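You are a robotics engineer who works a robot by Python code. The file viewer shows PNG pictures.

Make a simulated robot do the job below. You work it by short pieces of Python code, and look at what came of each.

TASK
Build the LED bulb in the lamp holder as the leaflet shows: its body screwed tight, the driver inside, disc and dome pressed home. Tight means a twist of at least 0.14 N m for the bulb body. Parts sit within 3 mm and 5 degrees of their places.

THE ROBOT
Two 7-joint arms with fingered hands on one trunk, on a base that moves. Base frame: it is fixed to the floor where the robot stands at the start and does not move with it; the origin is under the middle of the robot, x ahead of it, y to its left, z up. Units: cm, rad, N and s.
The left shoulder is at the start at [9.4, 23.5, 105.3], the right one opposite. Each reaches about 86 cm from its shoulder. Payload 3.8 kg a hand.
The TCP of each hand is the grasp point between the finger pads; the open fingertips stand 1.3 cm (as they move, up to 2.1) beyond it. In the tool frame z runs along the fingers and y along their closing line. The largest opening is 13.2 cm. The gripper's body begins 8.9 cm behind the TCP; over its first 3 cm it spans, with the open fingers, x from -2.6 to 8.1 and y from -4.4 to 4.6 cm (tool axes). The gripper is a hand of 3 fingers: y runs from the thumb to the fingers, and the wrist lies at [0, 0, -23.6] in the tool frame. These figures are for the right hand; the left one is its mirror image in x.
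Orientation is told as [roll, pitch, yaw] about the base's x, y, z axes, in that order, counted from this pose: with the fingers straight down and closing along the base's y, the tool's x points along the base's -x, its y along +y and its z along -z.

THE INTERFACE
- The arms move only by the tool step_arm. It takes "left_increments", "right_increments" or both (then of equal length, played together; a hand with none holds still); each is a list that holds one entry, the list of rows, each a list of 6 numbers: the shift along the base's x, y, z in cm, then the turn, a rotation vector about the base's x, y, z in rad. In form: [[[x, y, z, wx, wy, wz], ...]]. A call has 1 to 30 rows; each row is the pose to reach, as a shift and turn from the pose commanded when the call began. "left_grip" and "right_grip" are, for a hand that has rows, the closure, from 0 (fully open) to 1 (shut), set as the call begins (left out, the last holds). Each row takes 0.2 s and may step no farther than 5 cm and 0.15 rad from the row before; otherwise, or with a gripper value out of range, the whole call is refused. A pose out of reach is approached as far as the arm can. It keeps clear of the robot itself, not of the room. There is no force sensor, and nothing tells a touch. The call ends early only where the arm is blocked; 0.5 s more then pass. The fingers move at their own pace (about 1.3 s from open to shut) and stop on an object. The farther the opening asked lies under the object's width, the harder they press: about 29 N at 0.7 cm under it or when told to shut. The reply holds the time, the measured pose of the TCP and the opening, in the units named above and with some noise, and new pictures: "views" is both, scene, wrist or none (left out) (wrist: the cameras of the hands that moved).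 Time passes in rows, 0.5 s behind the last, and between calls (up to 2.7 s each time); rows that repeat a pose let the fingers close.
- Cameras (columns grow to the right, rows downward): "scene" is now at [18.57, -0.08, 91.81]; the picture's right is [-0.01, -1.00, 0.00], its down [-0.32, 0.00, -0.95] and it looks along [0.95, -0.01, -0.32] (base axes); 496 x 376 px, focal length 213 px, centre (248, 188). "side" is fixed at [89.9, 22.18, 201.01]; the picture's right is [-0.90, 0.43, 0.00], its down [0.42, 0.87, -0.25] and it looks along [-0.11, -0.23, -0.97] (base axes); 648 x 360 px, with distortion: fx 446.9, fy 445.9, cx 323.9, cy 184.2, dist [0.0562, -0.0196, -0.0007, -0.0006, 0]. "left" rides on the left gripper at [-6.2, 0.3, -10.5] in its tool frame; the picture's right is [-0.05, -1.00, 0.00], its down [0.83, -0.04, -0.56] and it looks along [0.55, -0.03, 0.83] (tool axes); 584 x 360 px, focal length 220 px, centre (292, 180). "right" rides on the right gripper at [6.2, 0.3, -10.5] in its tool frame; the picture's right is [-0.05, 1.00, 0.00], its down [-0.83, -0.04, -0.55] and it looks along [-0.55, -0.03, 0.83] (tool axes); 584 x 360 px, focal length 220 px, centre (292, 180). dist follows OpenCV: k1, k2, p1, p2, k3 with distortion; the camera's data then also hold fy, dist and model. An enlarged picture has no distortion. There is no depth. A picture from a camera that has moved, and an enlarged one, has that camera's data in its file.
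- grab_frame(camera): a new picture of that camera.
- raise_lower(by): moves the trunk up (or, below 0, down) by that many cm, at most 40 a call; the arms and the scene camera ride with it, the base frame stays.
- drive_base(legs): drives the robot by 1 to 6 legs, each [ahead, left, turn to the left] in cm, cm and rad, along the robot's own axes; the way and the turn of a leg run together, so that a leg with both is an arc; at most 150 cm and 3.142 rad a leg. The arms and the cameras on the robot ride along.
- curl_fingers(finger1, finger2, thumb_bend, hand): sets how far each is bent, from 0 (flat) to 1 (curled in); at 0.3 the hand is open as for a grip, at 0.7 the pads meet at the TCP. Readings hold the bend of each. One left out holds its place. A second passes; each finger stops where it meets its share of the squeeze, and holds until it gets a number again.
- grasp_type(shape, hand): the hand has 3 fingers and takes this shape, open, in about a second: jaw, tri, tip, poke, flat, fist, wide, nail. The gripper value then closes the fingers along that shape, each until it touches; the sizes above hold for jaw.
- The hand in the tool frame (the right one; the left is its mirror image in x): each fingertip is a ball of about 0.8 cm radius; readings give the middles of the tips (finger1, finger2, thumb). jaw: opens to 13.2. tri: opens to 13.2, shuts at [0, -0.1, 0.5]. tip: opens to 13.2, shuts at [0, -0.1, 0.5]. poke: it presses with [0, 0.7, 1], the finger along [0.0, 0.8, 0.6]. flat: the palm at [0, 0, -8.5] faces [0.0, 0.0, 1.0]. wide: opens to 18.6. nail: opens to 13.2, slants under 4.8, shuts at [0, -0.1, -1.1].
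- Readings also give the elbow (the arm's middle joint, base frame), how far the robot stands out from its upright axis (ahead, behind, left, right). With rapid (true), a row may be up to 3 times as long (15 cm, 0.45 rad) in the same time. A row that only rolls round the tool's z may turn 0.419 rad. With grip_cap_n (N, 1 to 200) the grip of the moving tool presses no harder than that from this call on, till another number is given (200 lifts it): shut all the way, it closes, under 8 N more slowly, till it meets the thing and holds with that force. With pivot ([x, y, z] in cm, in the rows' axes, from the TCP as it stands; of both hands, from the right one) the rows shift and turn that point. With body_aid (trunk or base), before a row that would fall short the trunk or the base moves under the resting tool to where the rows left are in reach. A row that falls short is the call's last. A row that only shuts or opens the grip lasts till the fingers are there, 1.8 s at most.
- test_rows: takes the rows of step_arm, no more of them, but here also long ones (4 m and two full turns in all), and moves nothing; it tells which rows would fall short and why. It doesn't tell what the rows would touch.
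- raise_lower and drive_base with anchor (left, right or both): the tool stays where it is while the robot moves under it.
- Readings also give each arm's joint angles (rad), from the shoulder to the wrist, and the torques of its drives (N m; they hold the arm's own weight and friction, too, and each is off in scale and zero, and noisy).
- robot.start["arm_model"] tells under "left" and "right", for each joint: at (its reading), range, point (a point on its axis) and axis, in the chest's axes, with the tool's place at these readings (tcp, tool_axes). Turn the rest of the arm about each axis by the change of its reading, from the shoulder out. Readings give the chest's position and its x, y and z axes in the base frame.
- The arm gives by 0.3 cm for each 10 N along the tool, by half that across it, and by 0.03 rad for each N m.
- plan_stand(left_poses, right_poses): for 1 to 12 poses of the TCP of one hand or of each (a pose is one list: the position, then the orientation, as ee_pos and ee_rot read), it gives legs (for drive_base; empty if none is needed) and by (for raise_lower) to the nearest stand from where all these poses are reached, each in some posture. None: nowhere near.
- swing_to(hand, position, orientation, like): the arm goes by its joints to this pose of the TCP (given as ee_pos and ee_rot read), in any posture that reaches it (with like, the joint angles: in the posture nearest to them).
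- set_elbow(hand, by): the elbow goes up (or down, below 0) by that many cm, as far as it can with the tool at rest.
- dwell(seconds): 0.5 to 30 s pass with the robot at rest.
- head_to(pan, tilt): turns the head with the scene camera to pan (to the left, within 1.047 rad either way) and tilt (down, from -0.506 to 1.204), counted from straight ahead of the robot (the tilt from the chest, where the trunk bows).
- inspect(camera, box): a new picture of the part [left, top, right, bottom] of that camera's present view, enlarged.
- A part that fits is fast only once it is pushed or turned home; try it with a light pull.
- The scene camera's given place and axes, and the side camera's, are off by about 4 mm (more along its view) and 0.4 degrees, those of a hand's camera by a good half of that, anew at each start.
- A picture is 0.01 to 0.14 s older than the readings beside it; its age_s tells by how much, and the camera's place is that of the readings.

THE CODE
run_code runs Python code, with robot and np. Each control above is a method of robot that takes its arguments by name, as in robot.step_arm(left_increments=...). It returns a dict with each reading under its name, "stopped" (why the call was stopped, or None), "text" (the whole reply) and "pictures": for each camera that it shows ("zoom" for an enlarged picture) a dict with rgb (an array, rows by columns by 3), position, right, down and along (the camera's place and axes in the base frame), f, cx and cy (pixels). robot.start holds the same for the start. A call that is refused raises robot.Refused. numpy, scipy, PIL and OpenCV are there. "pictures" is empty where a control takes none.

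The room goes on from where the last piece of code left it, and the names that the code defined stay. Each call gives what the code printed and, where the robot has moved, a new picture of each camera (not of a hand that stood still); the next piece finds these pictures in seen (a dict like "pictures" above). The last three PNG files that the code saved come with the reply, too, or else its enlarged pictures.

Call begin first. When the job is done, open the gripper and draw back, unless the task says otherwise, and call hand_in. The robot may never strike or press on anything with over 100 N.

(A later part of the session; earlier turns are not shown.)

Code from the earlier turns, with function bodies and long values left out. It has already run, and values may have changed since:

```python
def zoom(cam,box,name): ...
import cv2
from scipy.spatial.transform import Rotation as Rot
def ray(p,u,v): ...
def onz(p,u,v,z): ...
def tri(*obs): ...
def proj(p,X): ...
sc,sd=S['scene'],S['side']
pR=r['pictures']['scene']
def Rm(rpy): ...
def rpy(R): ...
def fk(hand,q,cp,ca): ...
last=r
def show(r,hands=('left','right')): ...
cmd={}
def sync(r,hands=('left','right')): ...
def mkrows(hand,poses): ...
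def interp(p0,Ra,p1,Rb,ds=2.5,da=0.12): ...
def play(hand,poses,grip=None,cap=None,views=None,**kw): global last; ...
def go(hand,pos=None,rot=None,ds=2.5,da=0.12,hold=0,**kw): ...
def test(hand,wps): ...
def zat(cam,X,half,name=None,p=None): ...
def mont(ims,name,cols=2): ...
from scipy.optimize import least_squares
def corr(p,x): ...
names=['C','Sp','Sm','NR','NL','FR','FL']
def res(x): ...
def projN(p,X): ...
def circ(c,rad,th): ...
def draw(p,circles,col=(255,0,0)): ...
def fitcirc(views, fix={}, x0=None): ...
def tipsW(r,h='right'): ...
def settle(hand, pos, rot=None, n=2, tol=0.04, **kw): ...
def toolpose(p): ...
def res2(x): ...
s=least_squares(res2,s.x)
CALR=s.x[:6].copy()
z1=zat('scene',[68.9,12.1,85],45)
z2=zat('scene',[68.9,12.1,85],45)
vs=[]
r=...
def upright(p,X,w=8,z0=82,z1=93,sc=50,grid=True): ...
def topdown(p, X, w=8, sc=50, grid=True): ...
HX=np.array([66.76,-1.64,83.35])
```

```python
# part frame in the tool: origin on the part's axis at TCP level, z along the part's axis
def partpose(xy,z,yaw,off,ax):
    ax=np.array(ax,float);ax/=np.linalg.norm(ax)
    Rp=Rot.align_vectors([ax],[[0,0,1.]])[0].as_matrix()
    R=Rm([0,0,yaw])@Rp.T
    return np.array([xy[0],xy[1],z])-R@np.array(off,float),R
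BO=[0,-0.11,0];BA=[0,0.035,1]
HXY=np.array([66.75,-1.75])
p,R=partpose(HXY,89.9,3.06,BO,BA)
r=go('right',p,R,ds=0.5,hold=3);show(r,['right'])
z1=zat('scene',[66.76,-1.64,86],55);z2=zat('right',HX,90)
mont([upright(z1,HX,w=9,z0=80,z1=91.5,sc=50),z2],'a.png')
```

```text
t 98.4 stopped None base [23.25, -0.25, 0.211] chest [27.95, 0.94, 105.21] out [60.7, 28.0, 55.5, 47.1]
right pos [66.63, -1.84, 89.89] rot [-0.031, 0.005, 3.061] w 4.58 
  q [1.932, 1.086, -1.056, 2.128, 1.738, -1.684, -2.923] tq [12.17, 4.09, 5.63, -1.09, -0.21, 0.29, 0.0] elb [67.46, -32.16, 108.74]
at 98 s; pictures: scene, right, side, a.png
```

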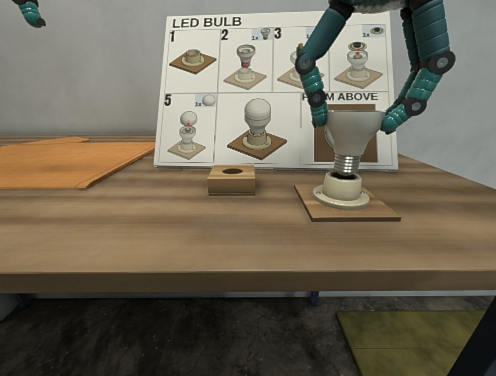

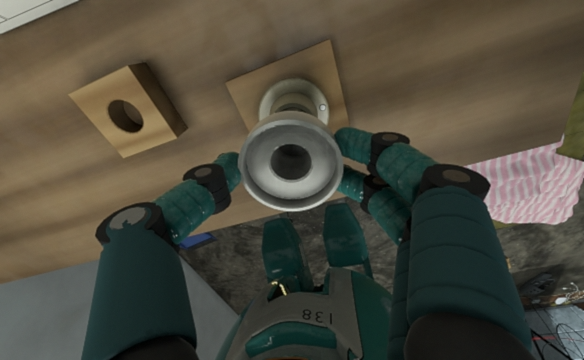

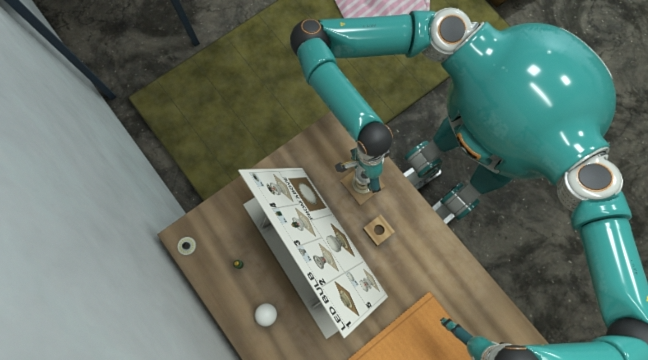

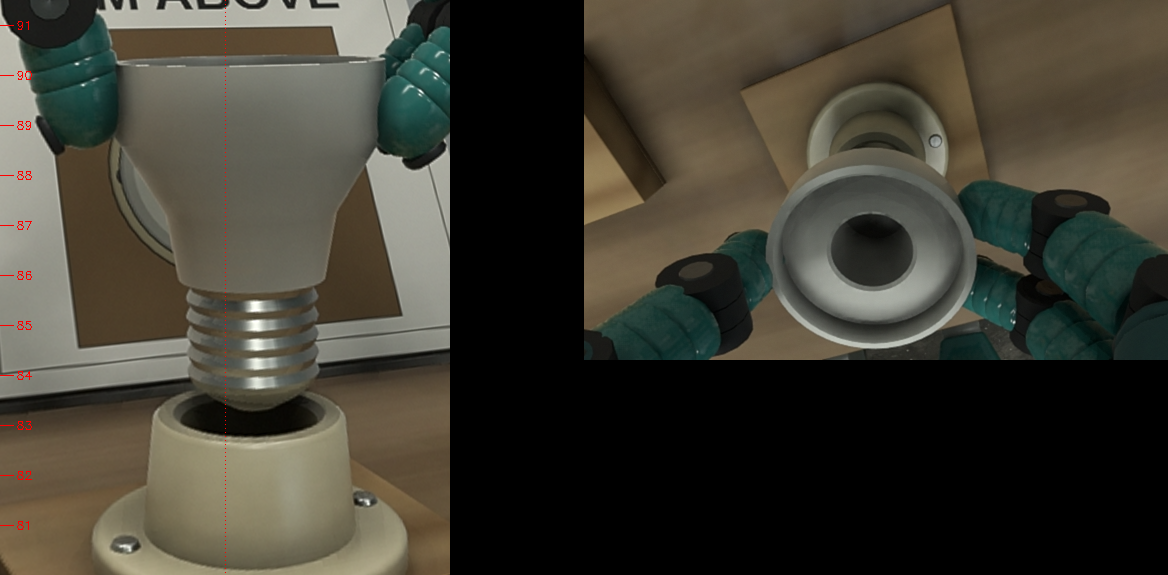

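```python
LM=dict(zip(names,s.x[6:27].reshape(-1,3)))
def pnp_t(p,o):
    q=corr(p,CALR)
    def f(x):
        w=dict(q);w['position']=q['position']+x
        return np.r_[np.concatenate([proj(w,LM[n])-uv for n,uv in o.items()]),x/0.1]
    x=least_squares(f,np.zeros(3));return x.x,x.fun
dx,fn=pnp_t(z2,dict(FL=(157,90),FR=(367,4),Sm=(352,141)));print(dx,fn)
q=corr(z2,CALR);q['position']=q['position']+dx
print('rim',fitcirc([(q,[(183,256),(392,256),(287,165),(287,347)])],fix={3:2.7},x0=[66.7,-1.7,90,2.7]))
def wrench(r,tq0,h='right'):
    o=fk(h,r[h+'_joint angles'],r['chest position'],r['chest axes'])
    J=np.array([np.r_[np.cross(a,(o[0]-p)/100),a] for p,a in zip(o[2],o[3])])
    d=np.array(r[h+'_joint torques'])-tq0
    F=-np.linalg.lstsq(J[:,:3],d,rcond=None)[0]
    return F
def avgtq(h='right',n=3):
    rs=[robot.dwell(seconds=0.5) for i in range(n)]
    r=dict(rs[-1]);r[h+'_joint torques']=np.mean([x[h+'_joint torques'] for x in rs],0);return r
tq0=avgtq()['right_joint torques'];print(tq0)
```

```text
[ 0.    0.02 -0.03] [ 0.28  1.09 -0.47 -0.45  0.17 -0.67  0.04  0.17 -0.28]
rim (array([66.84, -1.7 , 90.36,  2.7 ]), 0.011)
[12.75  4.4   5.56 -1.31 -0.15  0.24 -0.02]
at 100 s; pictures: scene, side
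```

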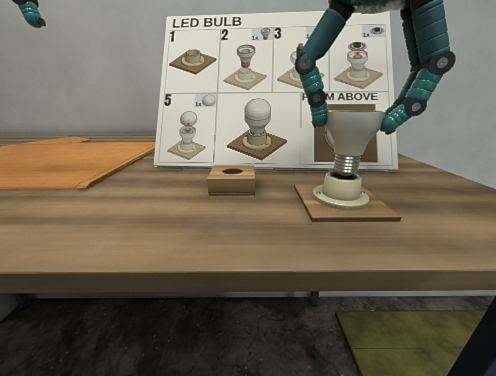

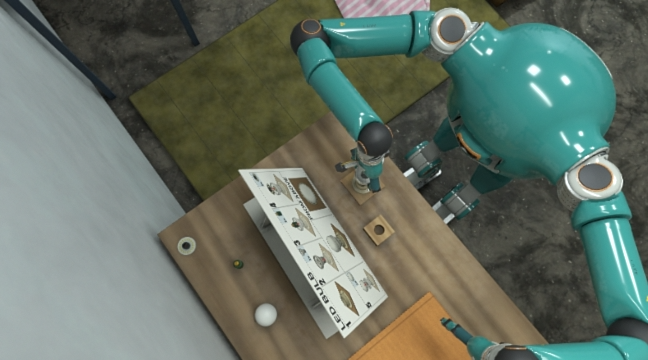

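```python
HXY=np.array([66.70,-1.69]);ims=[]
zb=89.9
for k in range(8):
    zb-=0.25
    p,R=partpose(HXY,zb,3.06,BO,BA)
    r=go('right',p,R,hold=1);r=avgtq(n=2)
    F=wrench(r,tq0);print(round(zb,2),r['right_ee_pos'],'F',F,r['right_fingertips'])
    if k%2==1 or F[2]>3: ims.append(upright(zat('scene',[66.76,-1.64,86],55),HX,w=7,z0=80,z1=91.5,sc=42))
    if F[2]>3: break
mont(ims,'a.png',4)
```

```text
89.65 [66.63, -1.66, 89.5] F [-0.01  0.45 -0.25] [[1.23, 2.87, 0.49], [-1.19, 2.94, 0.54], [0.03, -3.45, 0.38]]
89.4 [66.67, -1.77, 89.35] F [ 0.25 -0.32  0.03] [[1.23, 2.87, 0.49], [-1.19, 2.94, 0.54], [0.03, -3.45, 0.38]]
89.15 [66.66, -1.77, 89.05] F [ 0.27 -0.13 -0.03] [[1.23, 2.87, 0.49], [-1.19, 2.94, 0.54], [0.03, -3.45, 0.38]]
88.9 [66.72, -1.78, 88.8] F [ 0.46  0.04 -0.33] [[1.23, 2.87, 0.49], [-1.19, 2.94, 0.54], [0.03, -3.45, 0.38]]
88.65 [66.59, -1.74, 88.51] F [ 0.44  0.23 -0.48] [[1.23, 2.87, 0.49], [-1.19, 2.94, 0.54], [0.03, -3.45, 0.38]]
88.4 [66.73, -1.75, 88.43] F [-1.73 -0.46  0.99] [[1.23, 2.87, 0.49], [-1.19, 2.94, 0.54], [0.03, -3.45, 0.38]]
88.15 [66.74, -1.74, 88.38] F [-2.65 -1.49  5.68] [[1.23, 2.87, 0.49], [-1.19, 2.94, 0.54], [-0.01, -3.36, 0.44]]
at 110 s; pictures: scene, right, side, a.png
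```

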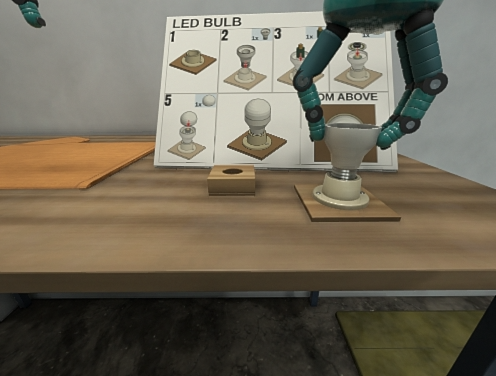

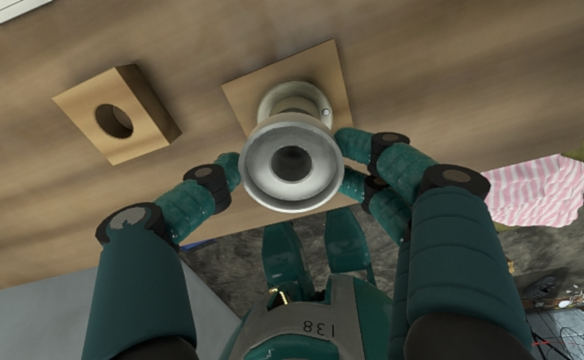

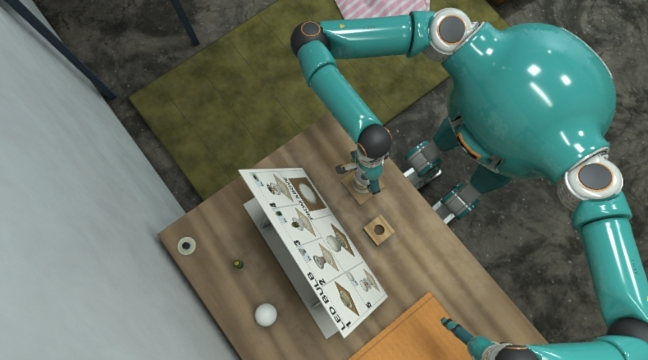

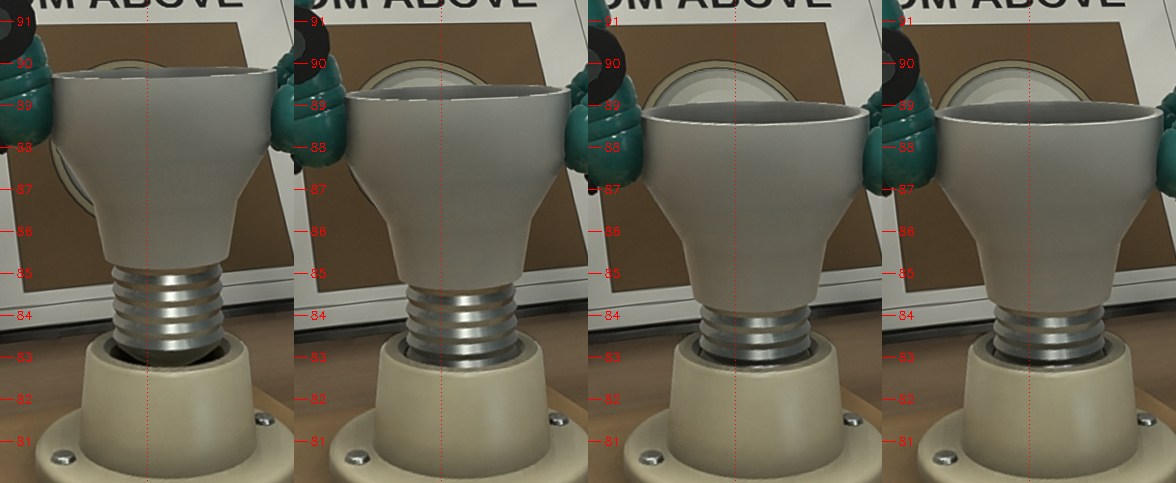

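```python
HXY=np.array([66.67,-1.70]);BA=[0,0.028,1];PITCH=0.363
yawb=3.06;zb=88.2
def screw(dyaw,step=0.12):
    global yawb,zb
    n=int(np.ceil(abs(dyaw)/step));ps=[]
    for i in range(1,n+1):
        ps.append(partpose(HXY,zb-PITCH*dyaw*i/n/(2*np.pi),yawb-dyaw*i/n,BO,BA))
    yawb-=dyaw;zb-=PITCH*dyaw/(2*np.pi)
    return play('right',ps)
ims=[]
for k in range(4):
    r=screw(0.7);r=avgtq(n=2)
    F=wrench(r,tq0);print(round(yawb,2),round(zb,2),r['right_ee_pos'],r['right_ee_rot'],'F',F,'tq7',r['right_joint torques'][-1],r['right_fingertips'])
    ims.append(upright(zat('scene',[66.76,-1.64,85],55),HX,w=7,z0=79,z1=90.5,sc=42))
    if abs(r['right_joint torques'][-1])>0.2 or np.linalg.norm(F)>15: break
mont(ims,'a.png',4)
```

```text
2.36 88.16 [66.61, -1.71, 88.28] [-0.033, 0.006, 2.362] F [-0.86 -1.15  4.51] tq7 0.025 [[1.23, 2.87, 0.49], [-1.19, 2.94, 0.54], [-0.01, -3.36, 0.44]]
1.66 88.12 [66.6, -1.66, 88.24] [-0.029, 0.0, 1.661] F [ 1.9  -0.5   4.22] tq7 0.01 [[1.23, 2.87, 0.49], [-1.19, 2.94, 0.54], [0.0, -3.36, 0.48]]
0.96 88.08 [66.68, -1.75, 88.17] [-0.031, -0.003, 0.961] F [ 1.7  -0.3   4.06] tq7 0.02 [[1.23, 2.87, 0.49], [-1.19, 2.94, 0.54], [0.0, -3.36, 0.48]]
0.26 88.04 [66.8, -1.75, 88.25] [-0.033, -0.001, 0.263] F [ 2.17 -0.65  3.15] tq7 0.02 [[1.23, 2.87, 0.49], [-1.19, 2.94, 0.54], [0.0, -3.36, 0.48]]
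at 121 s; pictures: scene, right, side, a.png
```

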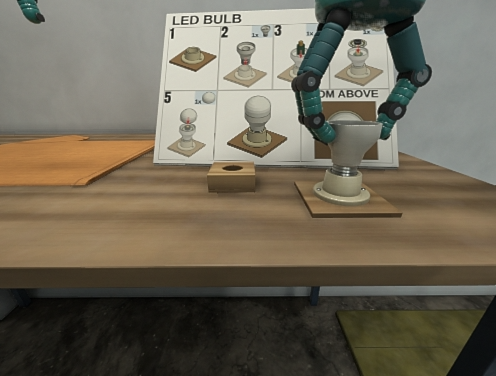

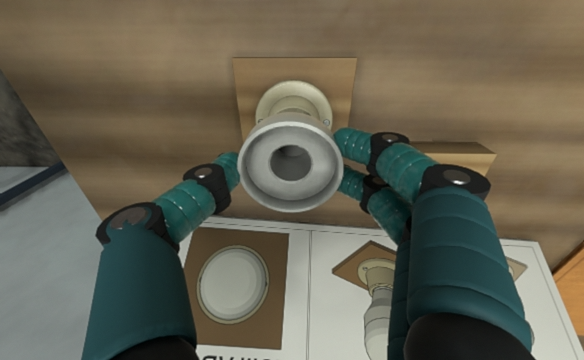

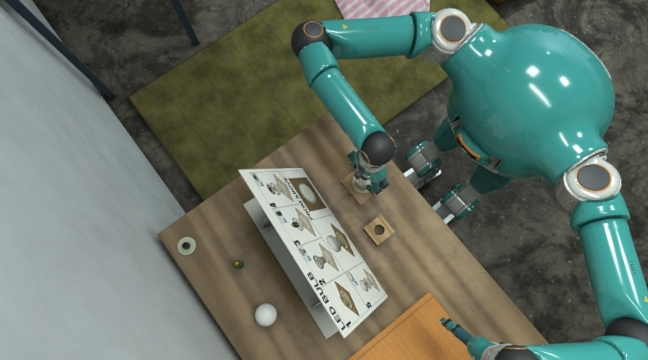

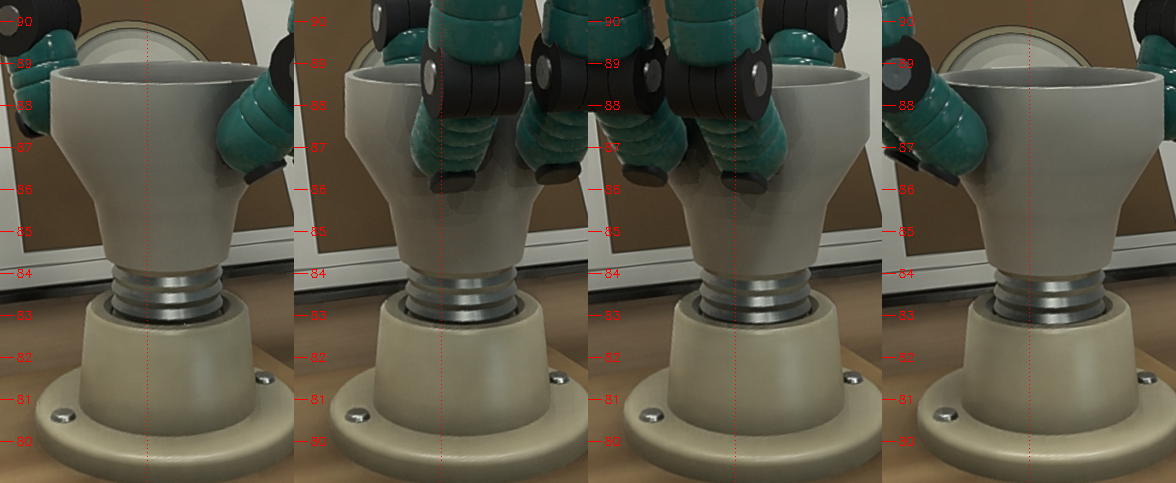

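```python
ims=[];HXY=np.array([66.71,-1.71])
for k in range(4):
    r=screw(0.77);r=avgtq(n=2)
    F=wrench(r,tq0);print(round(yawb,2),round(zb,2),r['right_ee_pos'],r['right_ee_rot'],'F',F,'tq7',r['right_joint torques'][-1],r['right_joint angles'][-1])
    ims.append(upright(zat('scene',[66.76,-1.64,85],55),HX,w=7,z0=79,z1=90.5,sc=42))
    if abs(r['right_joint torques'][-1])>0.2 or np.linalg.norm(F)>15: break
mont(ims,'a.png',4)
```

```text
-0.51 87.99 [66.71, -1.63, 88.12] [-0.034, -0.003, -0.513] F [ 0.98 -4.07  5.56] tq7 0.025 0.635
-1.28 87.95 [66.73, -1.69, 88.09] [-0.03, -0.002, -1.281] F [ 0.54 -4.73  3.49] tq7 0.005 1.382
-2.05 87.9 [66.8, -1.78, 88.02] [-0.03, -0.002, -2.051] F [-1.52 -4.39  3.94] tq7 0.015 2.14
-2.82 87.86 [66.63, -1.83, 88.01] [-0.032, 0.007, -2.817] F [-2.34 -3.36  4.65] tq7 0.02 2.916
at 132 s; pictures: scene, right, side, a.png
```

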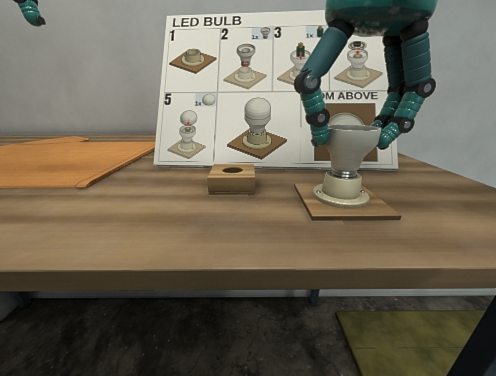

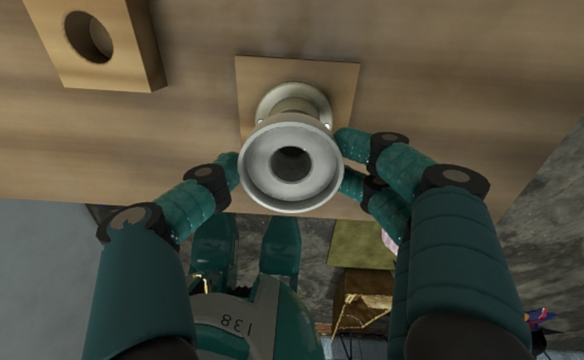

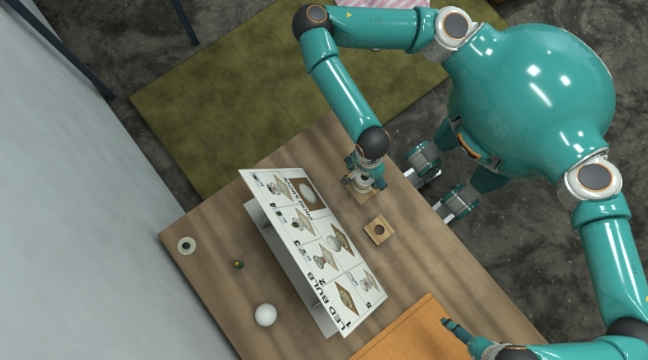

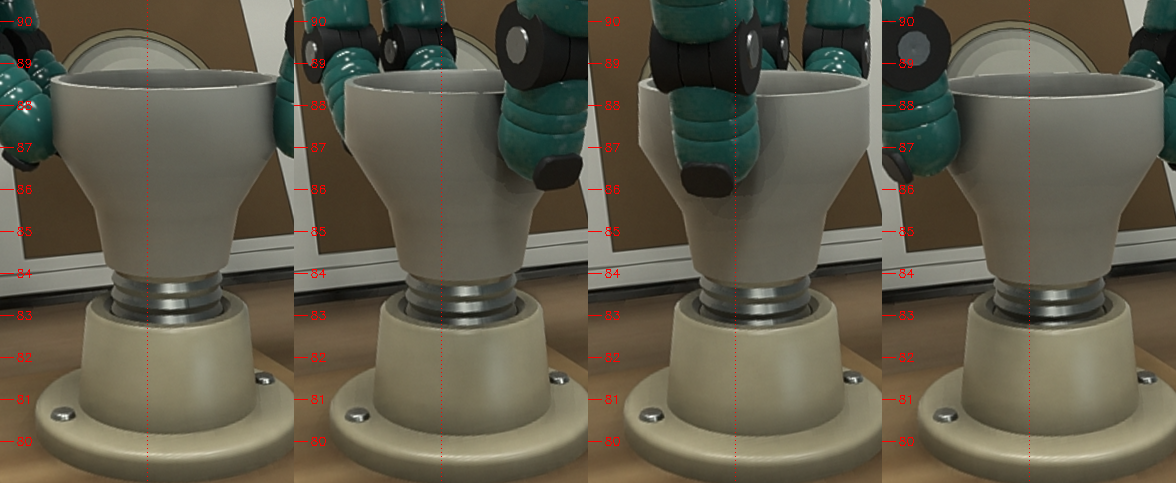

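```python
r=go('right',cmd['right'][0]+[0,0,0.15],hold=1)
r=go('right',grip=0.35,hold=5);print(r['right_gripper_width'])
HXY=np.array([66.72,-1.75]);BO=[0,-0.03,0];BA=[0,0,1];zb=88.2
for y in [-1.4,0,1.5,3.06]:
    p,R=partpose(HXY,zb,y,BO,BA);r=go('right',p,R,da=0.14)
yawb=3.06
r=go('right',hold=2);tq0=avgtq()['right_joint torques'];print(tq0)
z0=zat('scene',[66.76,-1.64,85],55)
r=go('right',grip=1.0,cap=10,hold=8);r=avgtq();print(wrench(r,tq0),r['right_fingertips'],r['right_ee_pos'])
z1=zat('scene',[66.76,-1.64,85],55)
mont([upright(z,HX,w=10,z0=79,z1=90.5,sc=42) for z in (z0,z1)],'a.png')
```

```text
8.26
[12.86  4.5   5.59 -1.02 -0.14  0.21 -0.01]
[ 0.37 -0.21 -0.83] [[1.16, 3.02, 0.51], [-1.26, 3.02, 0.56], [0.02, -3.35, 0.45]] [66.65, -1.64, 88.28]
at 152 s; pictures: scene, right, side, a.png
```

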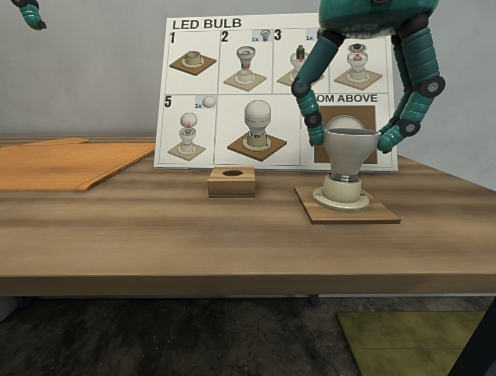

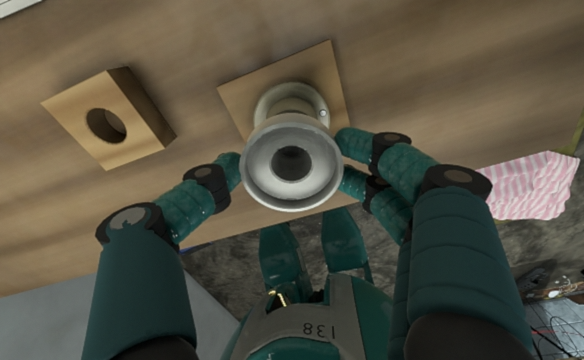

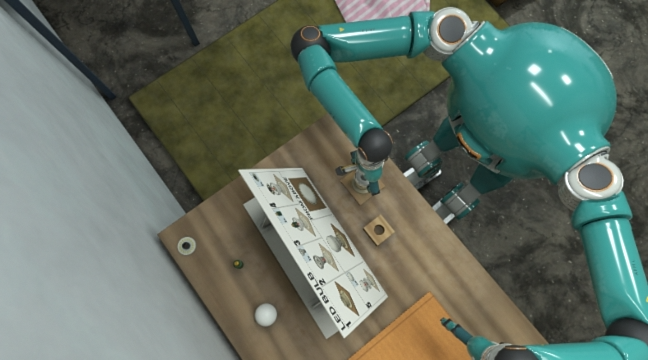

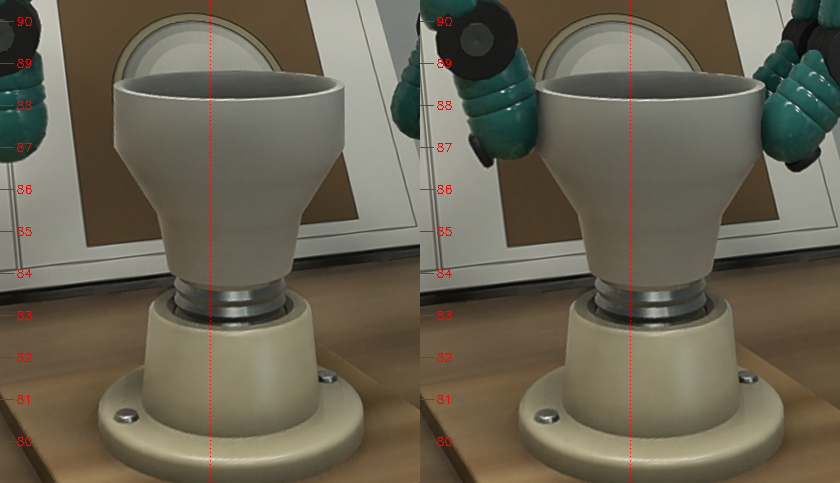

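```python
ims=[];zb-=0.08
for k in range(19):
    r=screw(0.3,step=0.1);r=avgtq(n=2)
    F=wrench(r,tq0);print(round(yawb,2),round(zb,2),r['right_ee_pos'],r['right_ee_rot'],'F',F,'tq7',round(r['right_joint torques'][-1],3),r['right_joint angles'][-1])
    stop=abs(r['right_joint torques'][-1])>0.09 or np.linalg.norm(F)>15
    if k%6==5 or stop or k==18: ims.append(upright(zat('scene',[66.76,-1.64,85],55),HX,w=7,z0=79,z1=90.5,sc=42))
    if stop: break
mont(ims,'a.png',4)
```

```text
2.76 88.1 [66.64, -1.66, 88.23] [-0.002, 0.003, 2.76] F [ 0.42 -0.52  0.07] tq7 -0.01 -2.613
2.46 88.09 [66.81, -1.8, 88.15] [-0.003, 0.002, 2.459] F [-0.07 -0.86  0.53] tq7 -0.015 -2.313
2.16 88.07 [66.81, -1.79, 88.12] [-0.003, 0.005, 2.164] F [-2.31 -1.2   1.06] tq7 -0.015 -2.019
1.86 88.05 [66.66, -1.67, 88.02] [0.001, 0.003, 1.86] F [-0.41 -0.99  0.51] tq7 -0.01 -1.721
1.56 88.03 [66.65, -1.66, 88.0] [0.001, 0.005, 1.561] F [-0.3  -0.79  0.79] tq7 -0.015 -1.417
1.26 88.02 [66.63, -1.65, 87.98] [-0.001, 0.005, 1.261] F [-0.15 -0.8   0.78] tq7 -0.025 -1.117
0.96 88.0 [66.64, -1.83, 87.95] [-0.001, 0.003, 0.96] F [-0.23 -1.15  0.55] tq7 -0.03 -0.819
0.66 87.98 [66.64, -1.81, 87.93] [-0.004, 0.005, 0.66] F [-0.15 -0.85  0.77] tq7 -0.005 -0.522
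0.36 87.96 [66.68, -1.8, 87.91] [0.001, 0.004, 0.36] F [-2.68 -0.79  0.56] tq7 -0.005 -0.227
0.06 87.95 [66.75, -1.76, 87.85] [-0.002, 0.004, 0.058] F [-0.15 -1.19  1.38] tq7 -0.01 0.075
-0.24 87.93 [66.77, -1.75, 87.84] [-0.004, 0.001, -0.239] F [-0.92 -1.22  0.82] tq7 -0.005 0.374
-0.54 87.91 [66.79, -1.73, 87.82] [-0.006, 0.001, -0.54] F [-1.28 -1.25  0.71] tq7 -0.02 0.668
-0.84 87.89 [66.8, -1.74, 87.79] [0.0, 0.002, -0.84] F [-0.51 -1.56  1.18] tq7 -0.015 0.965
-1.14 87.88 [66.74, -1.72, 87.77] [0.0, 0.001, -1.141] F [-0.55 -1.96  1.36] tq7 -0.01 1.267
-1.44 87.86 [66.75, -1.74, 87.75] [-0.004, 0.004, -1.44] F [-0.38 -1.3   0.84] tq7 -0.015 1.557
-1.74 87.84 [66.76, -1.76, 87.76] [-0.002, 0.005, -1.739] F [-0.58 -1.4  -0.89] tq7 -0.01 1.857
-2.04 87.83 [66.63, -1.79, 87.73] [-0.006, 0.003, -2.041] F [ 1.65  0.92 -1.73] tq7 0.015 2.159
-2.34 87.81 [66.64, -1.79, 87.7] [-0.003, 0.001, -2.341] F [-0.56 -1.51 -0.44] tq7 -0.01 2.456
-2.64 87.79 [66.63, -1.79, 87.69] [-0.004, 0.001, -2.638] F [-0.22 -2.34 -0.6 ] tq7 0.0 2.751
at 190 s; pictures: scene, right, side, a.png
```

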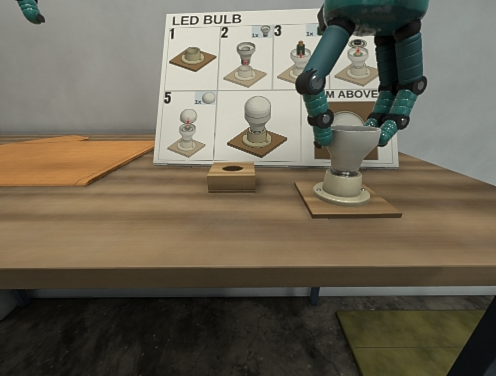

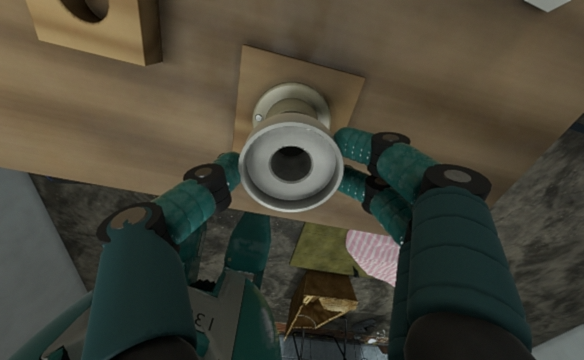

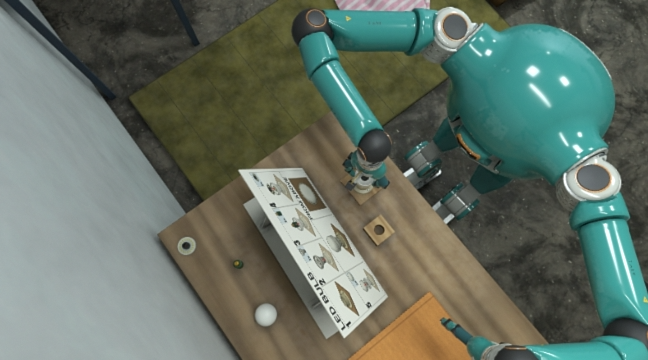

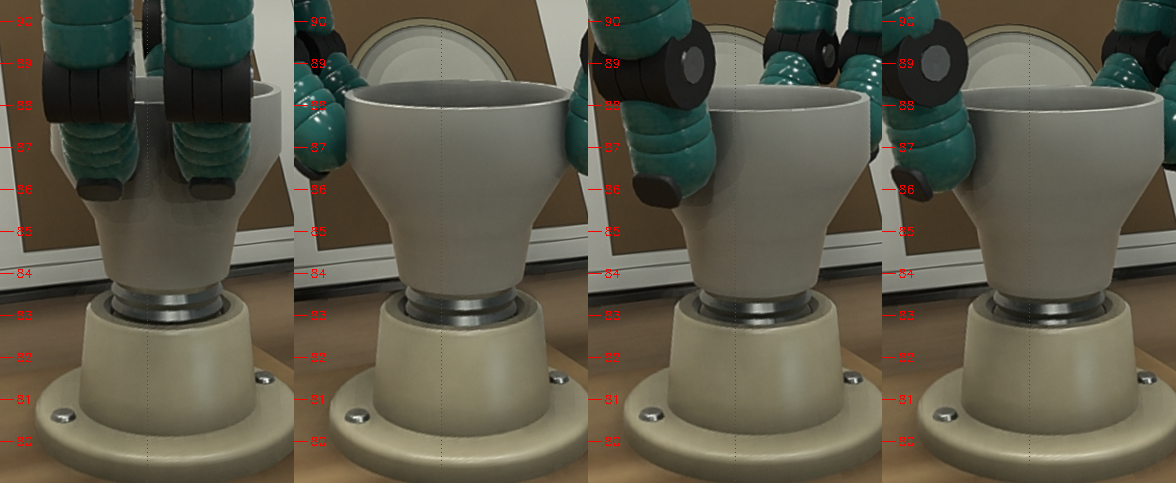

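```python
r=go('right',grip=0.35,hold=5);print(r['right_gripper_width'])
zb=87.8;HXY=np.array([66.71,-1.77])
for y in [-1.2,0.3,1.7,3.0]:
    p,R=partpose(HXY,zb,y,BO,BA);r=go('right',p,R,da=0.14)
yawb=3.0
r=go('right',hold=2);tq0=avgtq()['right_joint torques'];print(tq0)
r=go('right',grip=1.0,cap=10,hold=8);r=avgtq();print(wrench(r,tq0),r['right_fingertips'],r['right_ee_pos'])
ims=[];zb-=0.05
for k in range(28):
    r=screw(0.2,step=0.07);r=avgtq(n=2)
    F=wrench(r,tq0);print(round(yawb,2),round(zb,2),r['right_ee_pos'],r['right_ee_rot'],'F',F,'tq7',round(r['right_joint torques'][-1],3),r['right_joint angles'][-1])
    stop=abs(r['right_joint torques'][-1])>0.08 or np.linalg.norm(F)>15
    if k%9==8 or stop or k==27: ims.append(upright(zat('scene',[66.76,-1.64,85],55),HX,w=7,z0=79,z1=90.5,sc=42))
    if stop: break
mont(ims,'a.png',4)
```

```text
8.27
[12.86  4.5   5.54 -0.97 -0.14  0.21 -0.03]
[ 0.72  1.21 -1.35] [[1.24, 2.93, 0.49], [-1.18, 2.9, 0.52], [0.03, -3.43, 0.45]] [66.55, -1.73, 87.81]
2.8 87.74 [66.58, -1.69, 87.75] [0.002, 0.0, 2.806] F [ 0.54 -0.16  0.27] tq7 0.005 -2.658
2.6 87.73 [66.56, -1.69, 87.73] [0.001, -0.001, 2.604] F [ 1.07 -0.14  0.44] tq7 0.005 -2.461
2.4 87.72 [66.59, -1.75, 87.62] [0.002, 0.0, 2.403] F [2.54 0.25 0.38] tq7 0.0 -2.258
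2.2 87.7 [66.6, -1.73, 87.6] [0.002, -0.001, 2.204] F [ 0.17 -0.6   0.08] tq7 0.005 -2.059
2.0 87.69 [66.59, -1.72, 87.59] [0.001, -0.001, 2.005] F [0.42 0.05 0.21] tq7 -0.005 -1.859
1.8 87.68 [66.58, -1.71, 87.6] [-0.002, -0.001, 1.804] F [-0.11  0.93 -0.13] tq7 0.02 -1.658
1.6 87.67 [66.53, -1.79, 87.59] [-0.002, 0.004, 1.598] F [-0.1  -0.21  0.36] tq7 -0.02 -1.45
1.4 87.66 [66.54, -1.78, 87.57] [-0.004, 0.001, 1.398] F [-0.31  0.59  0.21] tq7 -0.01 -1.251
1.2 87.65 [66.54, -1.76, 87.54] [-0.003, 0.003, 1.203] F [ 0.34 -0.24  2.5 ] tq7 -0.005 -1.056
1.0 87.63 [66.58, -1.77, 87.55] [-0.003, 0.003, 1.002] F [-2.57  1.99  0.34] tq7 0.025 -0.86
0.8 87.62 [66.57, -1.74, 87.54] [-0.001, -0.004, 0.802] F [ 0.05 -1.03  0.41] tq7 -0.02 -0.658
0.6 87.61 [66.53, -1.63, 87.62] [-0.001, 0.003, 0.602] F [-0.1   0.2   0.19] tq7 -0.01 -0.459
0.4 87.6 [66.55, -1.65, 87.61] [-0.004, 0.0, 0.402] F [-0.47  1.78  0.25] tq7 0.005 -0.26
0.2 87.59 [66.56, -1.62, 87.59] [-0.001, 0.001, 0.2] F [-0.09 -0.51  0.49] tq7 -0.015 -0.061
-0.0 87.58 [66.57, -1.64, 87.58] [-0.001, -0.004, 0.001] F [-0.65  2.42 -0.01] tq7 0.015 0.136
-0.2 87.57 [66.76, -1.67, 87.41] [0.002, 0.003, -0.197] F [-0.31  0.37  0.37] tq7 0.01 0.33
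-0.4 87.55 [66.76, -1.66, 87.38] [0.002, -0.001, -0.4] F [-0.27 -0.19  0.7 ] tq7 0.005 0.532
-0.6 87.54 [66.77, -1.66, 87.37] [0.004, 0.0, -0.594] F [-0.38 -0.54  0.61] tq7 -0.01 0.731
-0.8 87.53 [66.68, -1.64, 87.5] [0.002, 0.005, -0.799] F [-0.48 -1.45  0.76] tq7 0.055 0.93
-1.0 87.52 [66.71, -1.66, 87.52] [-0.002, 0.003, -0.995] F [-1.03  1.53 -4.03] tq7 0.175 1.124
at 249 s; pictures: scene, right, side, a.png
```

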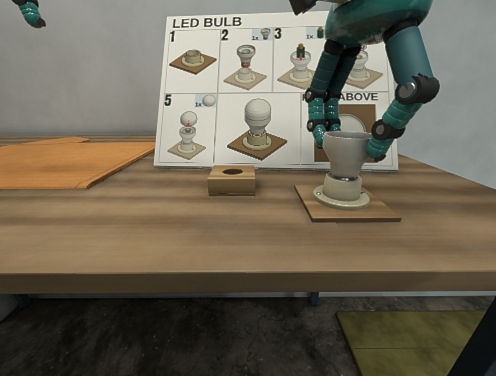

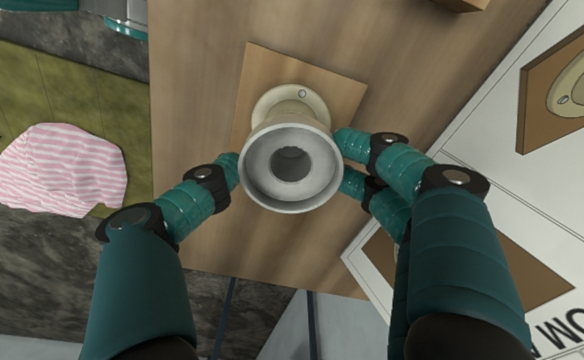

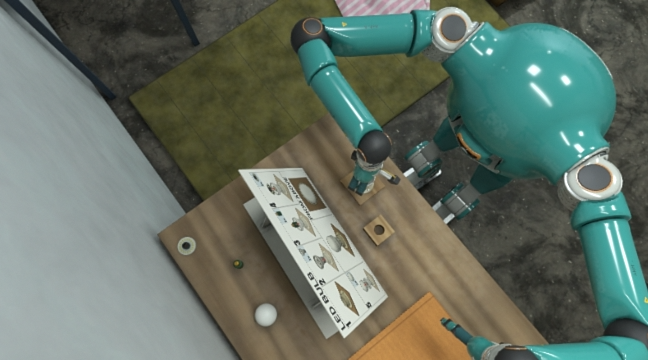

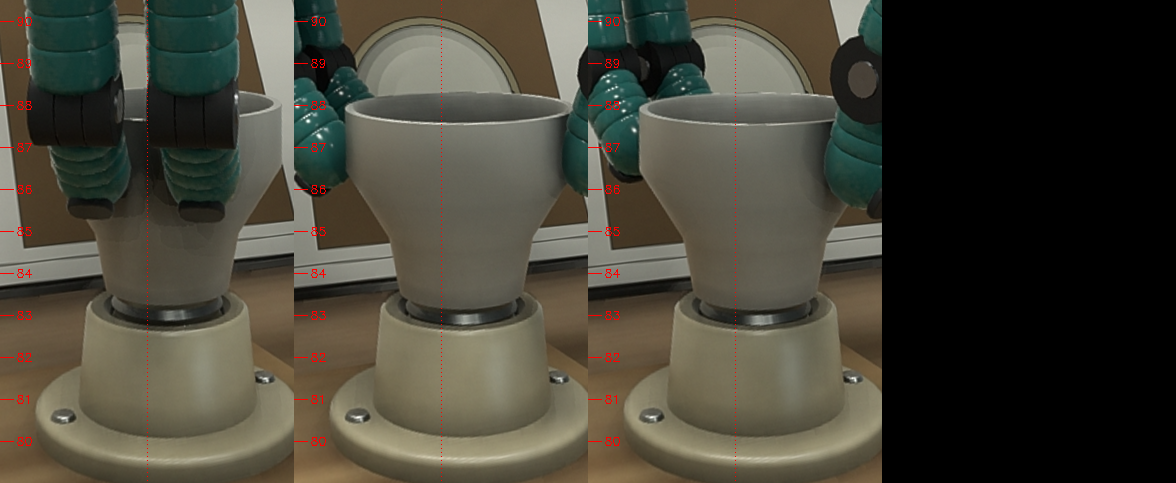

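```python
r=avgtq(n=5);print('now',r['right_joint torques'][-1])
for k in range(5):
    r=screw(0.05,step=0.025);r=avgtq(n=5)
    t7=r['right_joint torques'][-1]
    print(round(yawb,2),r['right_ee_pos'],r['right_ee_rot'],'F',wrench(r,tq0),'tq7',round(t7,3),r['right_fingertips'])
    if t7>0.24: break
pb2=zoom('side',[325,155,425,255],'b.png')
```

```text
now 0.17600000000000002
-1.05 [66.67, -1.64, 87.52] [-0.002, 0.002, -1.043] F [ 1.56  0.4  -4.59] tq7 0.2 [[1.19, 2.92, 0.48], [-1.24, 3.04, 0.52], [0.01, -3.42, 0.37]]
-1.1 [66.7, -1.63, 87.52] [-0.004, -0.001, -1.094] F [-1.01 -0.4  -4.09] tq7 0.222 [[1.19, 2.92, 0.48], [-1.24, 3.04, 0.52], [0.01, -3.42, 0.37]]
-1.15 [66.72, -1.65, 87.52] [-0.007, 0.0, -1.142] F [-1.27  1.33 -4.66] tq7 0.25 [[1.19, 2.92, 0.48], [-1.14, 2.98, 0.47], [0.01, -3.42, 0.37]]
at 261 s; pictures: scene, right, side, b.png
```

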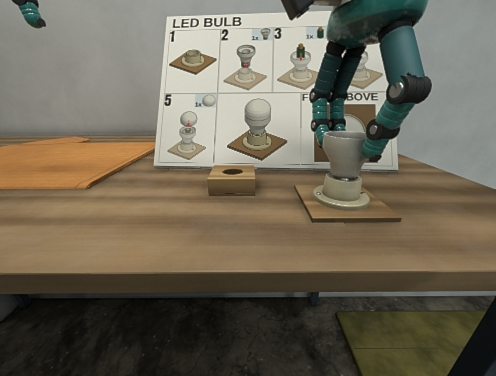

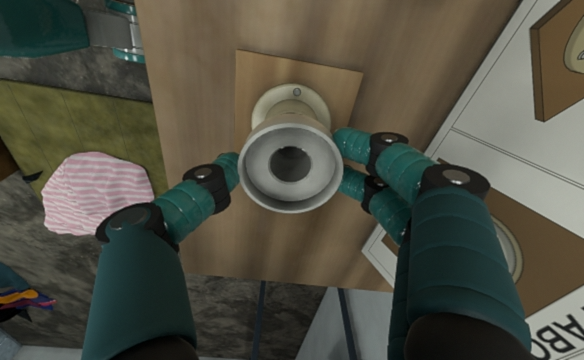

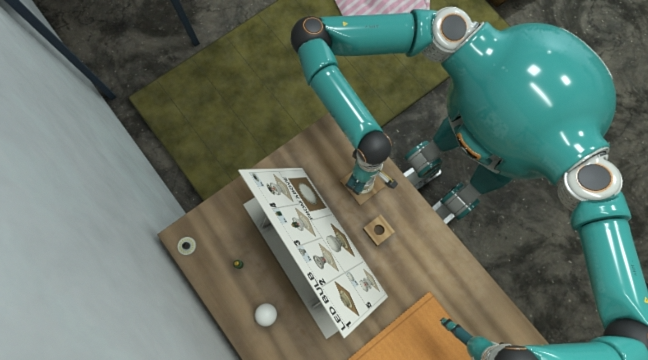

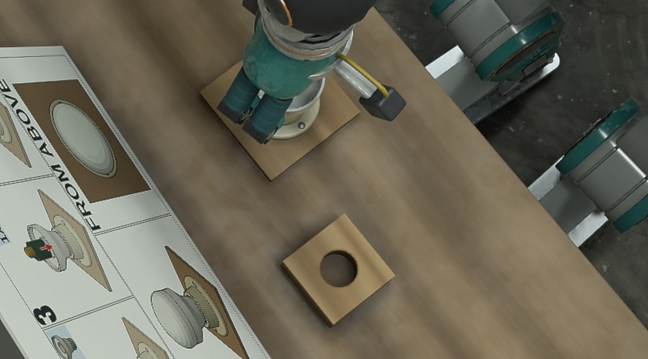

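```python
r=go('right',grip=0.3,hold=5);print(r['right_gripper_width'],avgtq()['right_joint torques'])
r=go('right',[66.72,-1.75,92.5],ds=1.5)
bv=[]
for y in [-1.36,0.21,1.78]:
    r=go('right',[66.72,-1.75,92.5],[0,0,y],hold=3);bv.append(zat('right',[66.76,-1.64,87.8],62))
r=go('right',[66.72,-1.75,98],[0,0,0.21],hold=1)
zs_body=zat('scene',[66.76,-1.64,85],55)
mont(bv+[upright(zs_body,HX,w=10,z0=80.5,z1=89,sc=42)],'a.png')
```

```text
8.97 [12.73  3.87  5.59 -1.23 -0.12  0.24 -0.02]
at 279 s; pictures: scene, right, side, a.png
```

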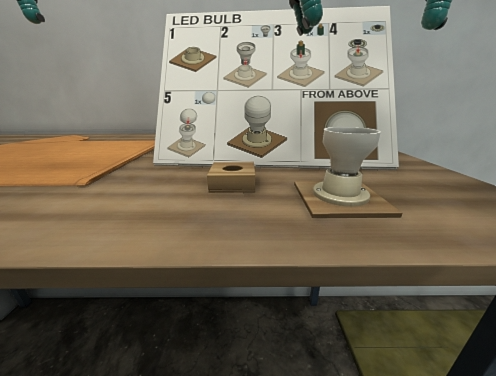

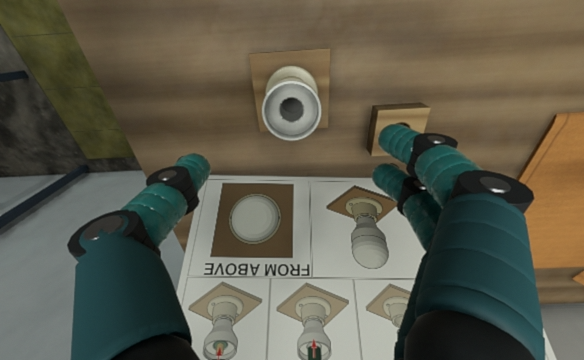

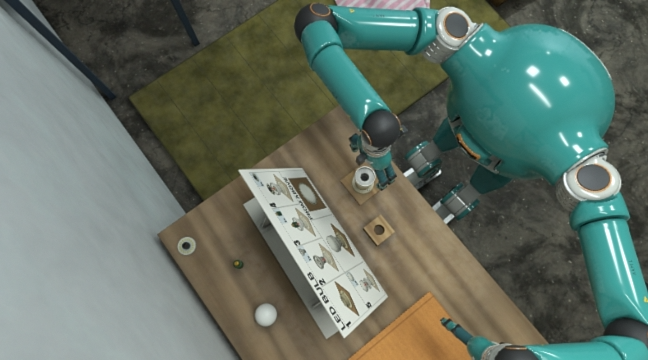

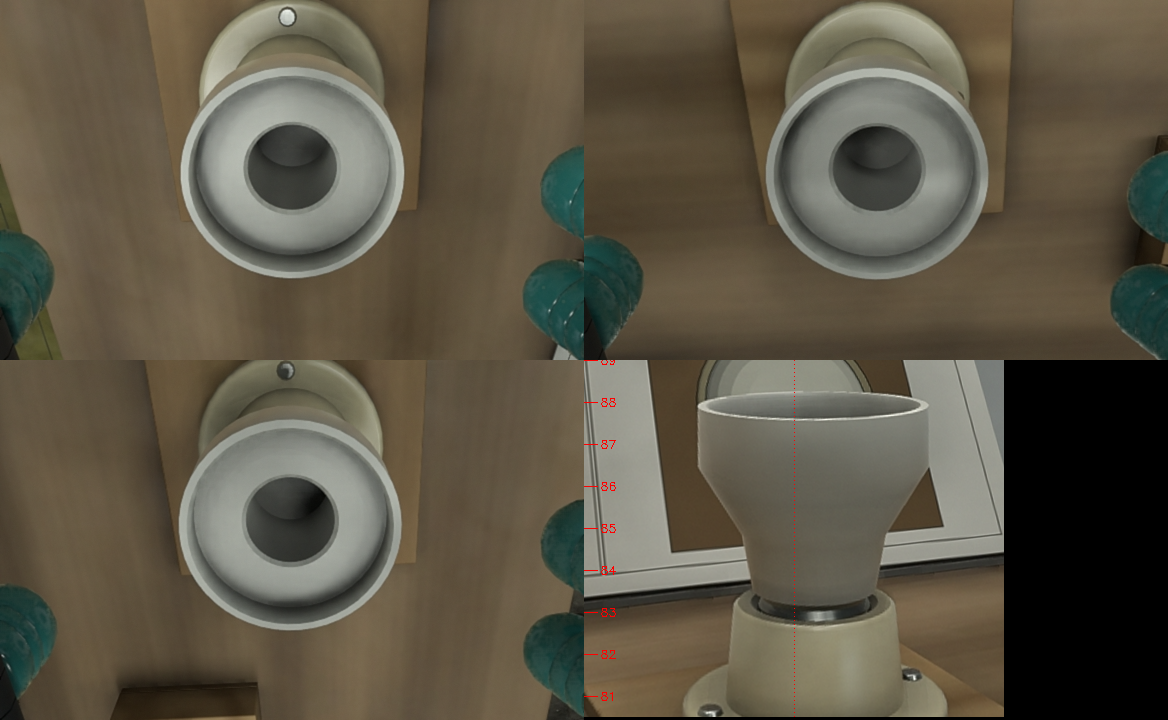

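```python
q=corr(bv[1],CALR)
print('outer',fitcirc([(q,[(182,173),(404,173),(293,68),(293,279)])],fix={3:2.7},x0=[66.7,-1.7,88,2.7]))
c,_=fitcirc([(q,[(182,173),(404,173),(293,68),(293,279)])],fix={3:2.7},x0=[66.7,-1.7,88,2.7])
print('inner',fitcirc([(q,[(191,173),(396,173),(293,77),(293,271)])],fix={2:c[2]},x0=c))
print('ledge',fitcirc([(q,[(197,166),(390,166),(293,257)])],fix={0:c[0],1:c[1]},x0=c))
print('bore',fitcirc([(q,[(249,168),(337,168),(293,126),(293,211)])],fix={0:c[0],1:c[1]},x0=c))
print('borebot',fitcirc([(q,[(293,170)])],fix={0:c[0],1:c[1],3:1.1},x0=[c[0],c[1],84,1.1]))
q=corr(bv[0],CALR);print(fitcirc([(q,[(180,173),(404,173),(292,67),(292,278)])],fix={3:2.7},x0=[66.7,-1.7,88,2.7]))
q=corr(bv[2],CALR);print(fitcirc([(q,[(179,165),(401,165),(290,59),(290,270)])],fix={3:2.7},x0=[66.7,-1.7,88,2.7]))
# table frame: origin front right corner, a = depth, b = along the front edge to the left
TH=0.214;TO=np.array([60.6,-26.7]);Ta=np.array([np.cos(TH),np.sin(TH)]);Tb=np.array([-np.sin(TH),np.cos(TH)])
def toT(p): d=np.array(p[:2])-TO;return np.r_[d@Ta,d@Tb,p[2:]]
def frT(a,b,*z): return np.r_[TO+a*Ta+b*Tb,z]
for n,p in dict(holder=[66.76,-1.64],disc=[116.8,-7],driver=[106,3.9],dome=[104.5,18.5],TL=[88.95,30.15,106.3],TR=[94.83,-11.25,106.5],BL=[73.9,27.9],BR=[79.95,-13.6],footR=[98.7,-11.1],footL=[93.3,30.5],back=[122.8,-13.35],ot1=[95,-127],ot2=[144.7,-107],leg1=[93,-119],leg2=[140,-108.5],pink=[12.4,-76.8],pink2=[21,-115],robot=[23.25,-.25]).items(): print(n,toT(p))
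print('wall',toT(onz(sd,113,100,0)),toT(onz(sd,180,215,0)),toT(onz(pR,200,246,0)))
print(r['stands out'])
```

```text
outer (array([66.84, -1.59, 88.11,  2.7 ]), 0.001)
inner (array([66.81, -1.58, 88.11,  2.49]), 0.004)
ledge (array([66.84, -1.59, 87.35,  2.44]), 0.007)
bore (array([66.84, -1.59, 87.21,  1.13]), 0.006)
borebot (array([66.84, -1.59, 84.33,  1.1 ]), 0.0)
(array([66.75, -1.68, 88.05,  2.7 ]), 0.004)
(array([66.81, -1.72, 87.93,  2.7 ]), 0.004)
holder [11.34 23.18]
disc [59.1   7.32]
driver [50.86 20.26]
dome [52.5  34.85]
TL [ 39.78  49.53 106.3 ]
TR [ 36.73   7.83 106.5 ]
BL [24.59 50.53]
BR [21.69  8.69]
footR [40.54  7.15]
footL [44.1  48.95]
back [63.62 -0.16]
ot1 [  12.31 -105.32]
ot2 [ 65.13 -96.33]
leg1 [ 12.06 -97.08]
leg2 [ 60.22 -96.8 ]
pink [-57.74 -38.72]
pink2 [-57.45 -77.88]
robot [-30.88  33.78]
wall [ 61.11 -95.89   0.  ] [ 67.06 -28.88   0.  ] [ 57.69 -42.75   0.  ]
[60.7, 28.0, 55.4, 45.7]
at 279 s; pictures: none, as the robot has not moved
```

```python
import time
def base(r=None): return np.array((r or last)['robot x, y, heading'])
def frR(x,y,z,b=None):
    b=base() if b is None else b;c,s_=np.cos(b[2]),np.sin(b[2]);return np.array([b[0]+c*x-s_*y,b[1]+s_*x+c*y,z])
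def toR(p,b=None):
    b=base() if b is None else b;c,s_=np.cos(b[2]),np.sin(b[2]);d=np.array(p[:2])-b[:2];return np.r_[c*d[0]+s_*d[1],-s_*d[0]+c*d[1],p[2:]]
for p,pt in [((35,38,115),0),((42,38,115),-0.6),((38,36,114),-0.5)]:
    print(p,test('left',[(frR(*p),[0,pt,0.21])]))
for p in [(55,-20,112),(58,-20,100),(62,-15,100),(62,-15,82),(45,-15,112)]:
    print(p,test('right',[(frR(*p),[0,0,0.21])])[:300])
```

```text
(35, 38, 115) left hand would fall short: row 1 (row 1: joint 1, 6 at its end (1 is at the shoulder); short by 6.8 cm and 0.0 rad; another posture of the arm reaches the last pose; with body_aid the robot looks for a place from which the rows are in reach)
left fingertips at the last pose, as now bent (base frame): [[49.1, 51.6, 114.5], [46.7, 51.1, 114.5], [51.0, 36.8, 114.6]]
(42, 38, 115) every row is in reach
left fingertips at the last pose, as now bent (base frame): [[56.0, 53.1, 115.2], [54.1, 52.7, 113.9], [58.1, 38.3, 114.7]]
(38, 36, 114) every row is in reach
left fingertips at the last pose, as now bent (base frame): [[52.5, 50.3, 114.1], [50.5, 49.9, 113.0], [54.6, 35.5, 113.6]]
(55, -20, 112) every row is in reach
right fingertips at the last pose, as now bent (base frame): [[78.9, -3.2, 111.5], [81.2, -2.7, 111.5], [82.3, -13.6, 111.6]]
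(58, -20, 100) every row is in reach
right fingertips at the last pose, as now bent (base frame): [[81.8, -2.6, 99.5], [84.1, -2.1, 99.5], [85.2, -13.0, 99.6]]
(62, -15, 100) every row is in reach
right fingertips at the last pose, as now bent (base frame): [[84.7, 3.1, 99.5], [87.0, 3.6, 99.5], [88.1, -7.3, 99.6]]
(62, -15, 82) every row is in reach
right fingertips at the last pose, as now bent (base frame): [[84.7, 3.1, 81.5], [87.0, 3.6, 81.5], [88.1, -7.3, 81.6]]
(45, -15, 112) every row is in reach
right fingertips at the last pose, as now bent (base frame): [[68.0, -0.4, 111.5], [70.4, 0.1, 111.5], [71.5, -10.8, 111.6]]
at 279 s; pictures: scene, side
```

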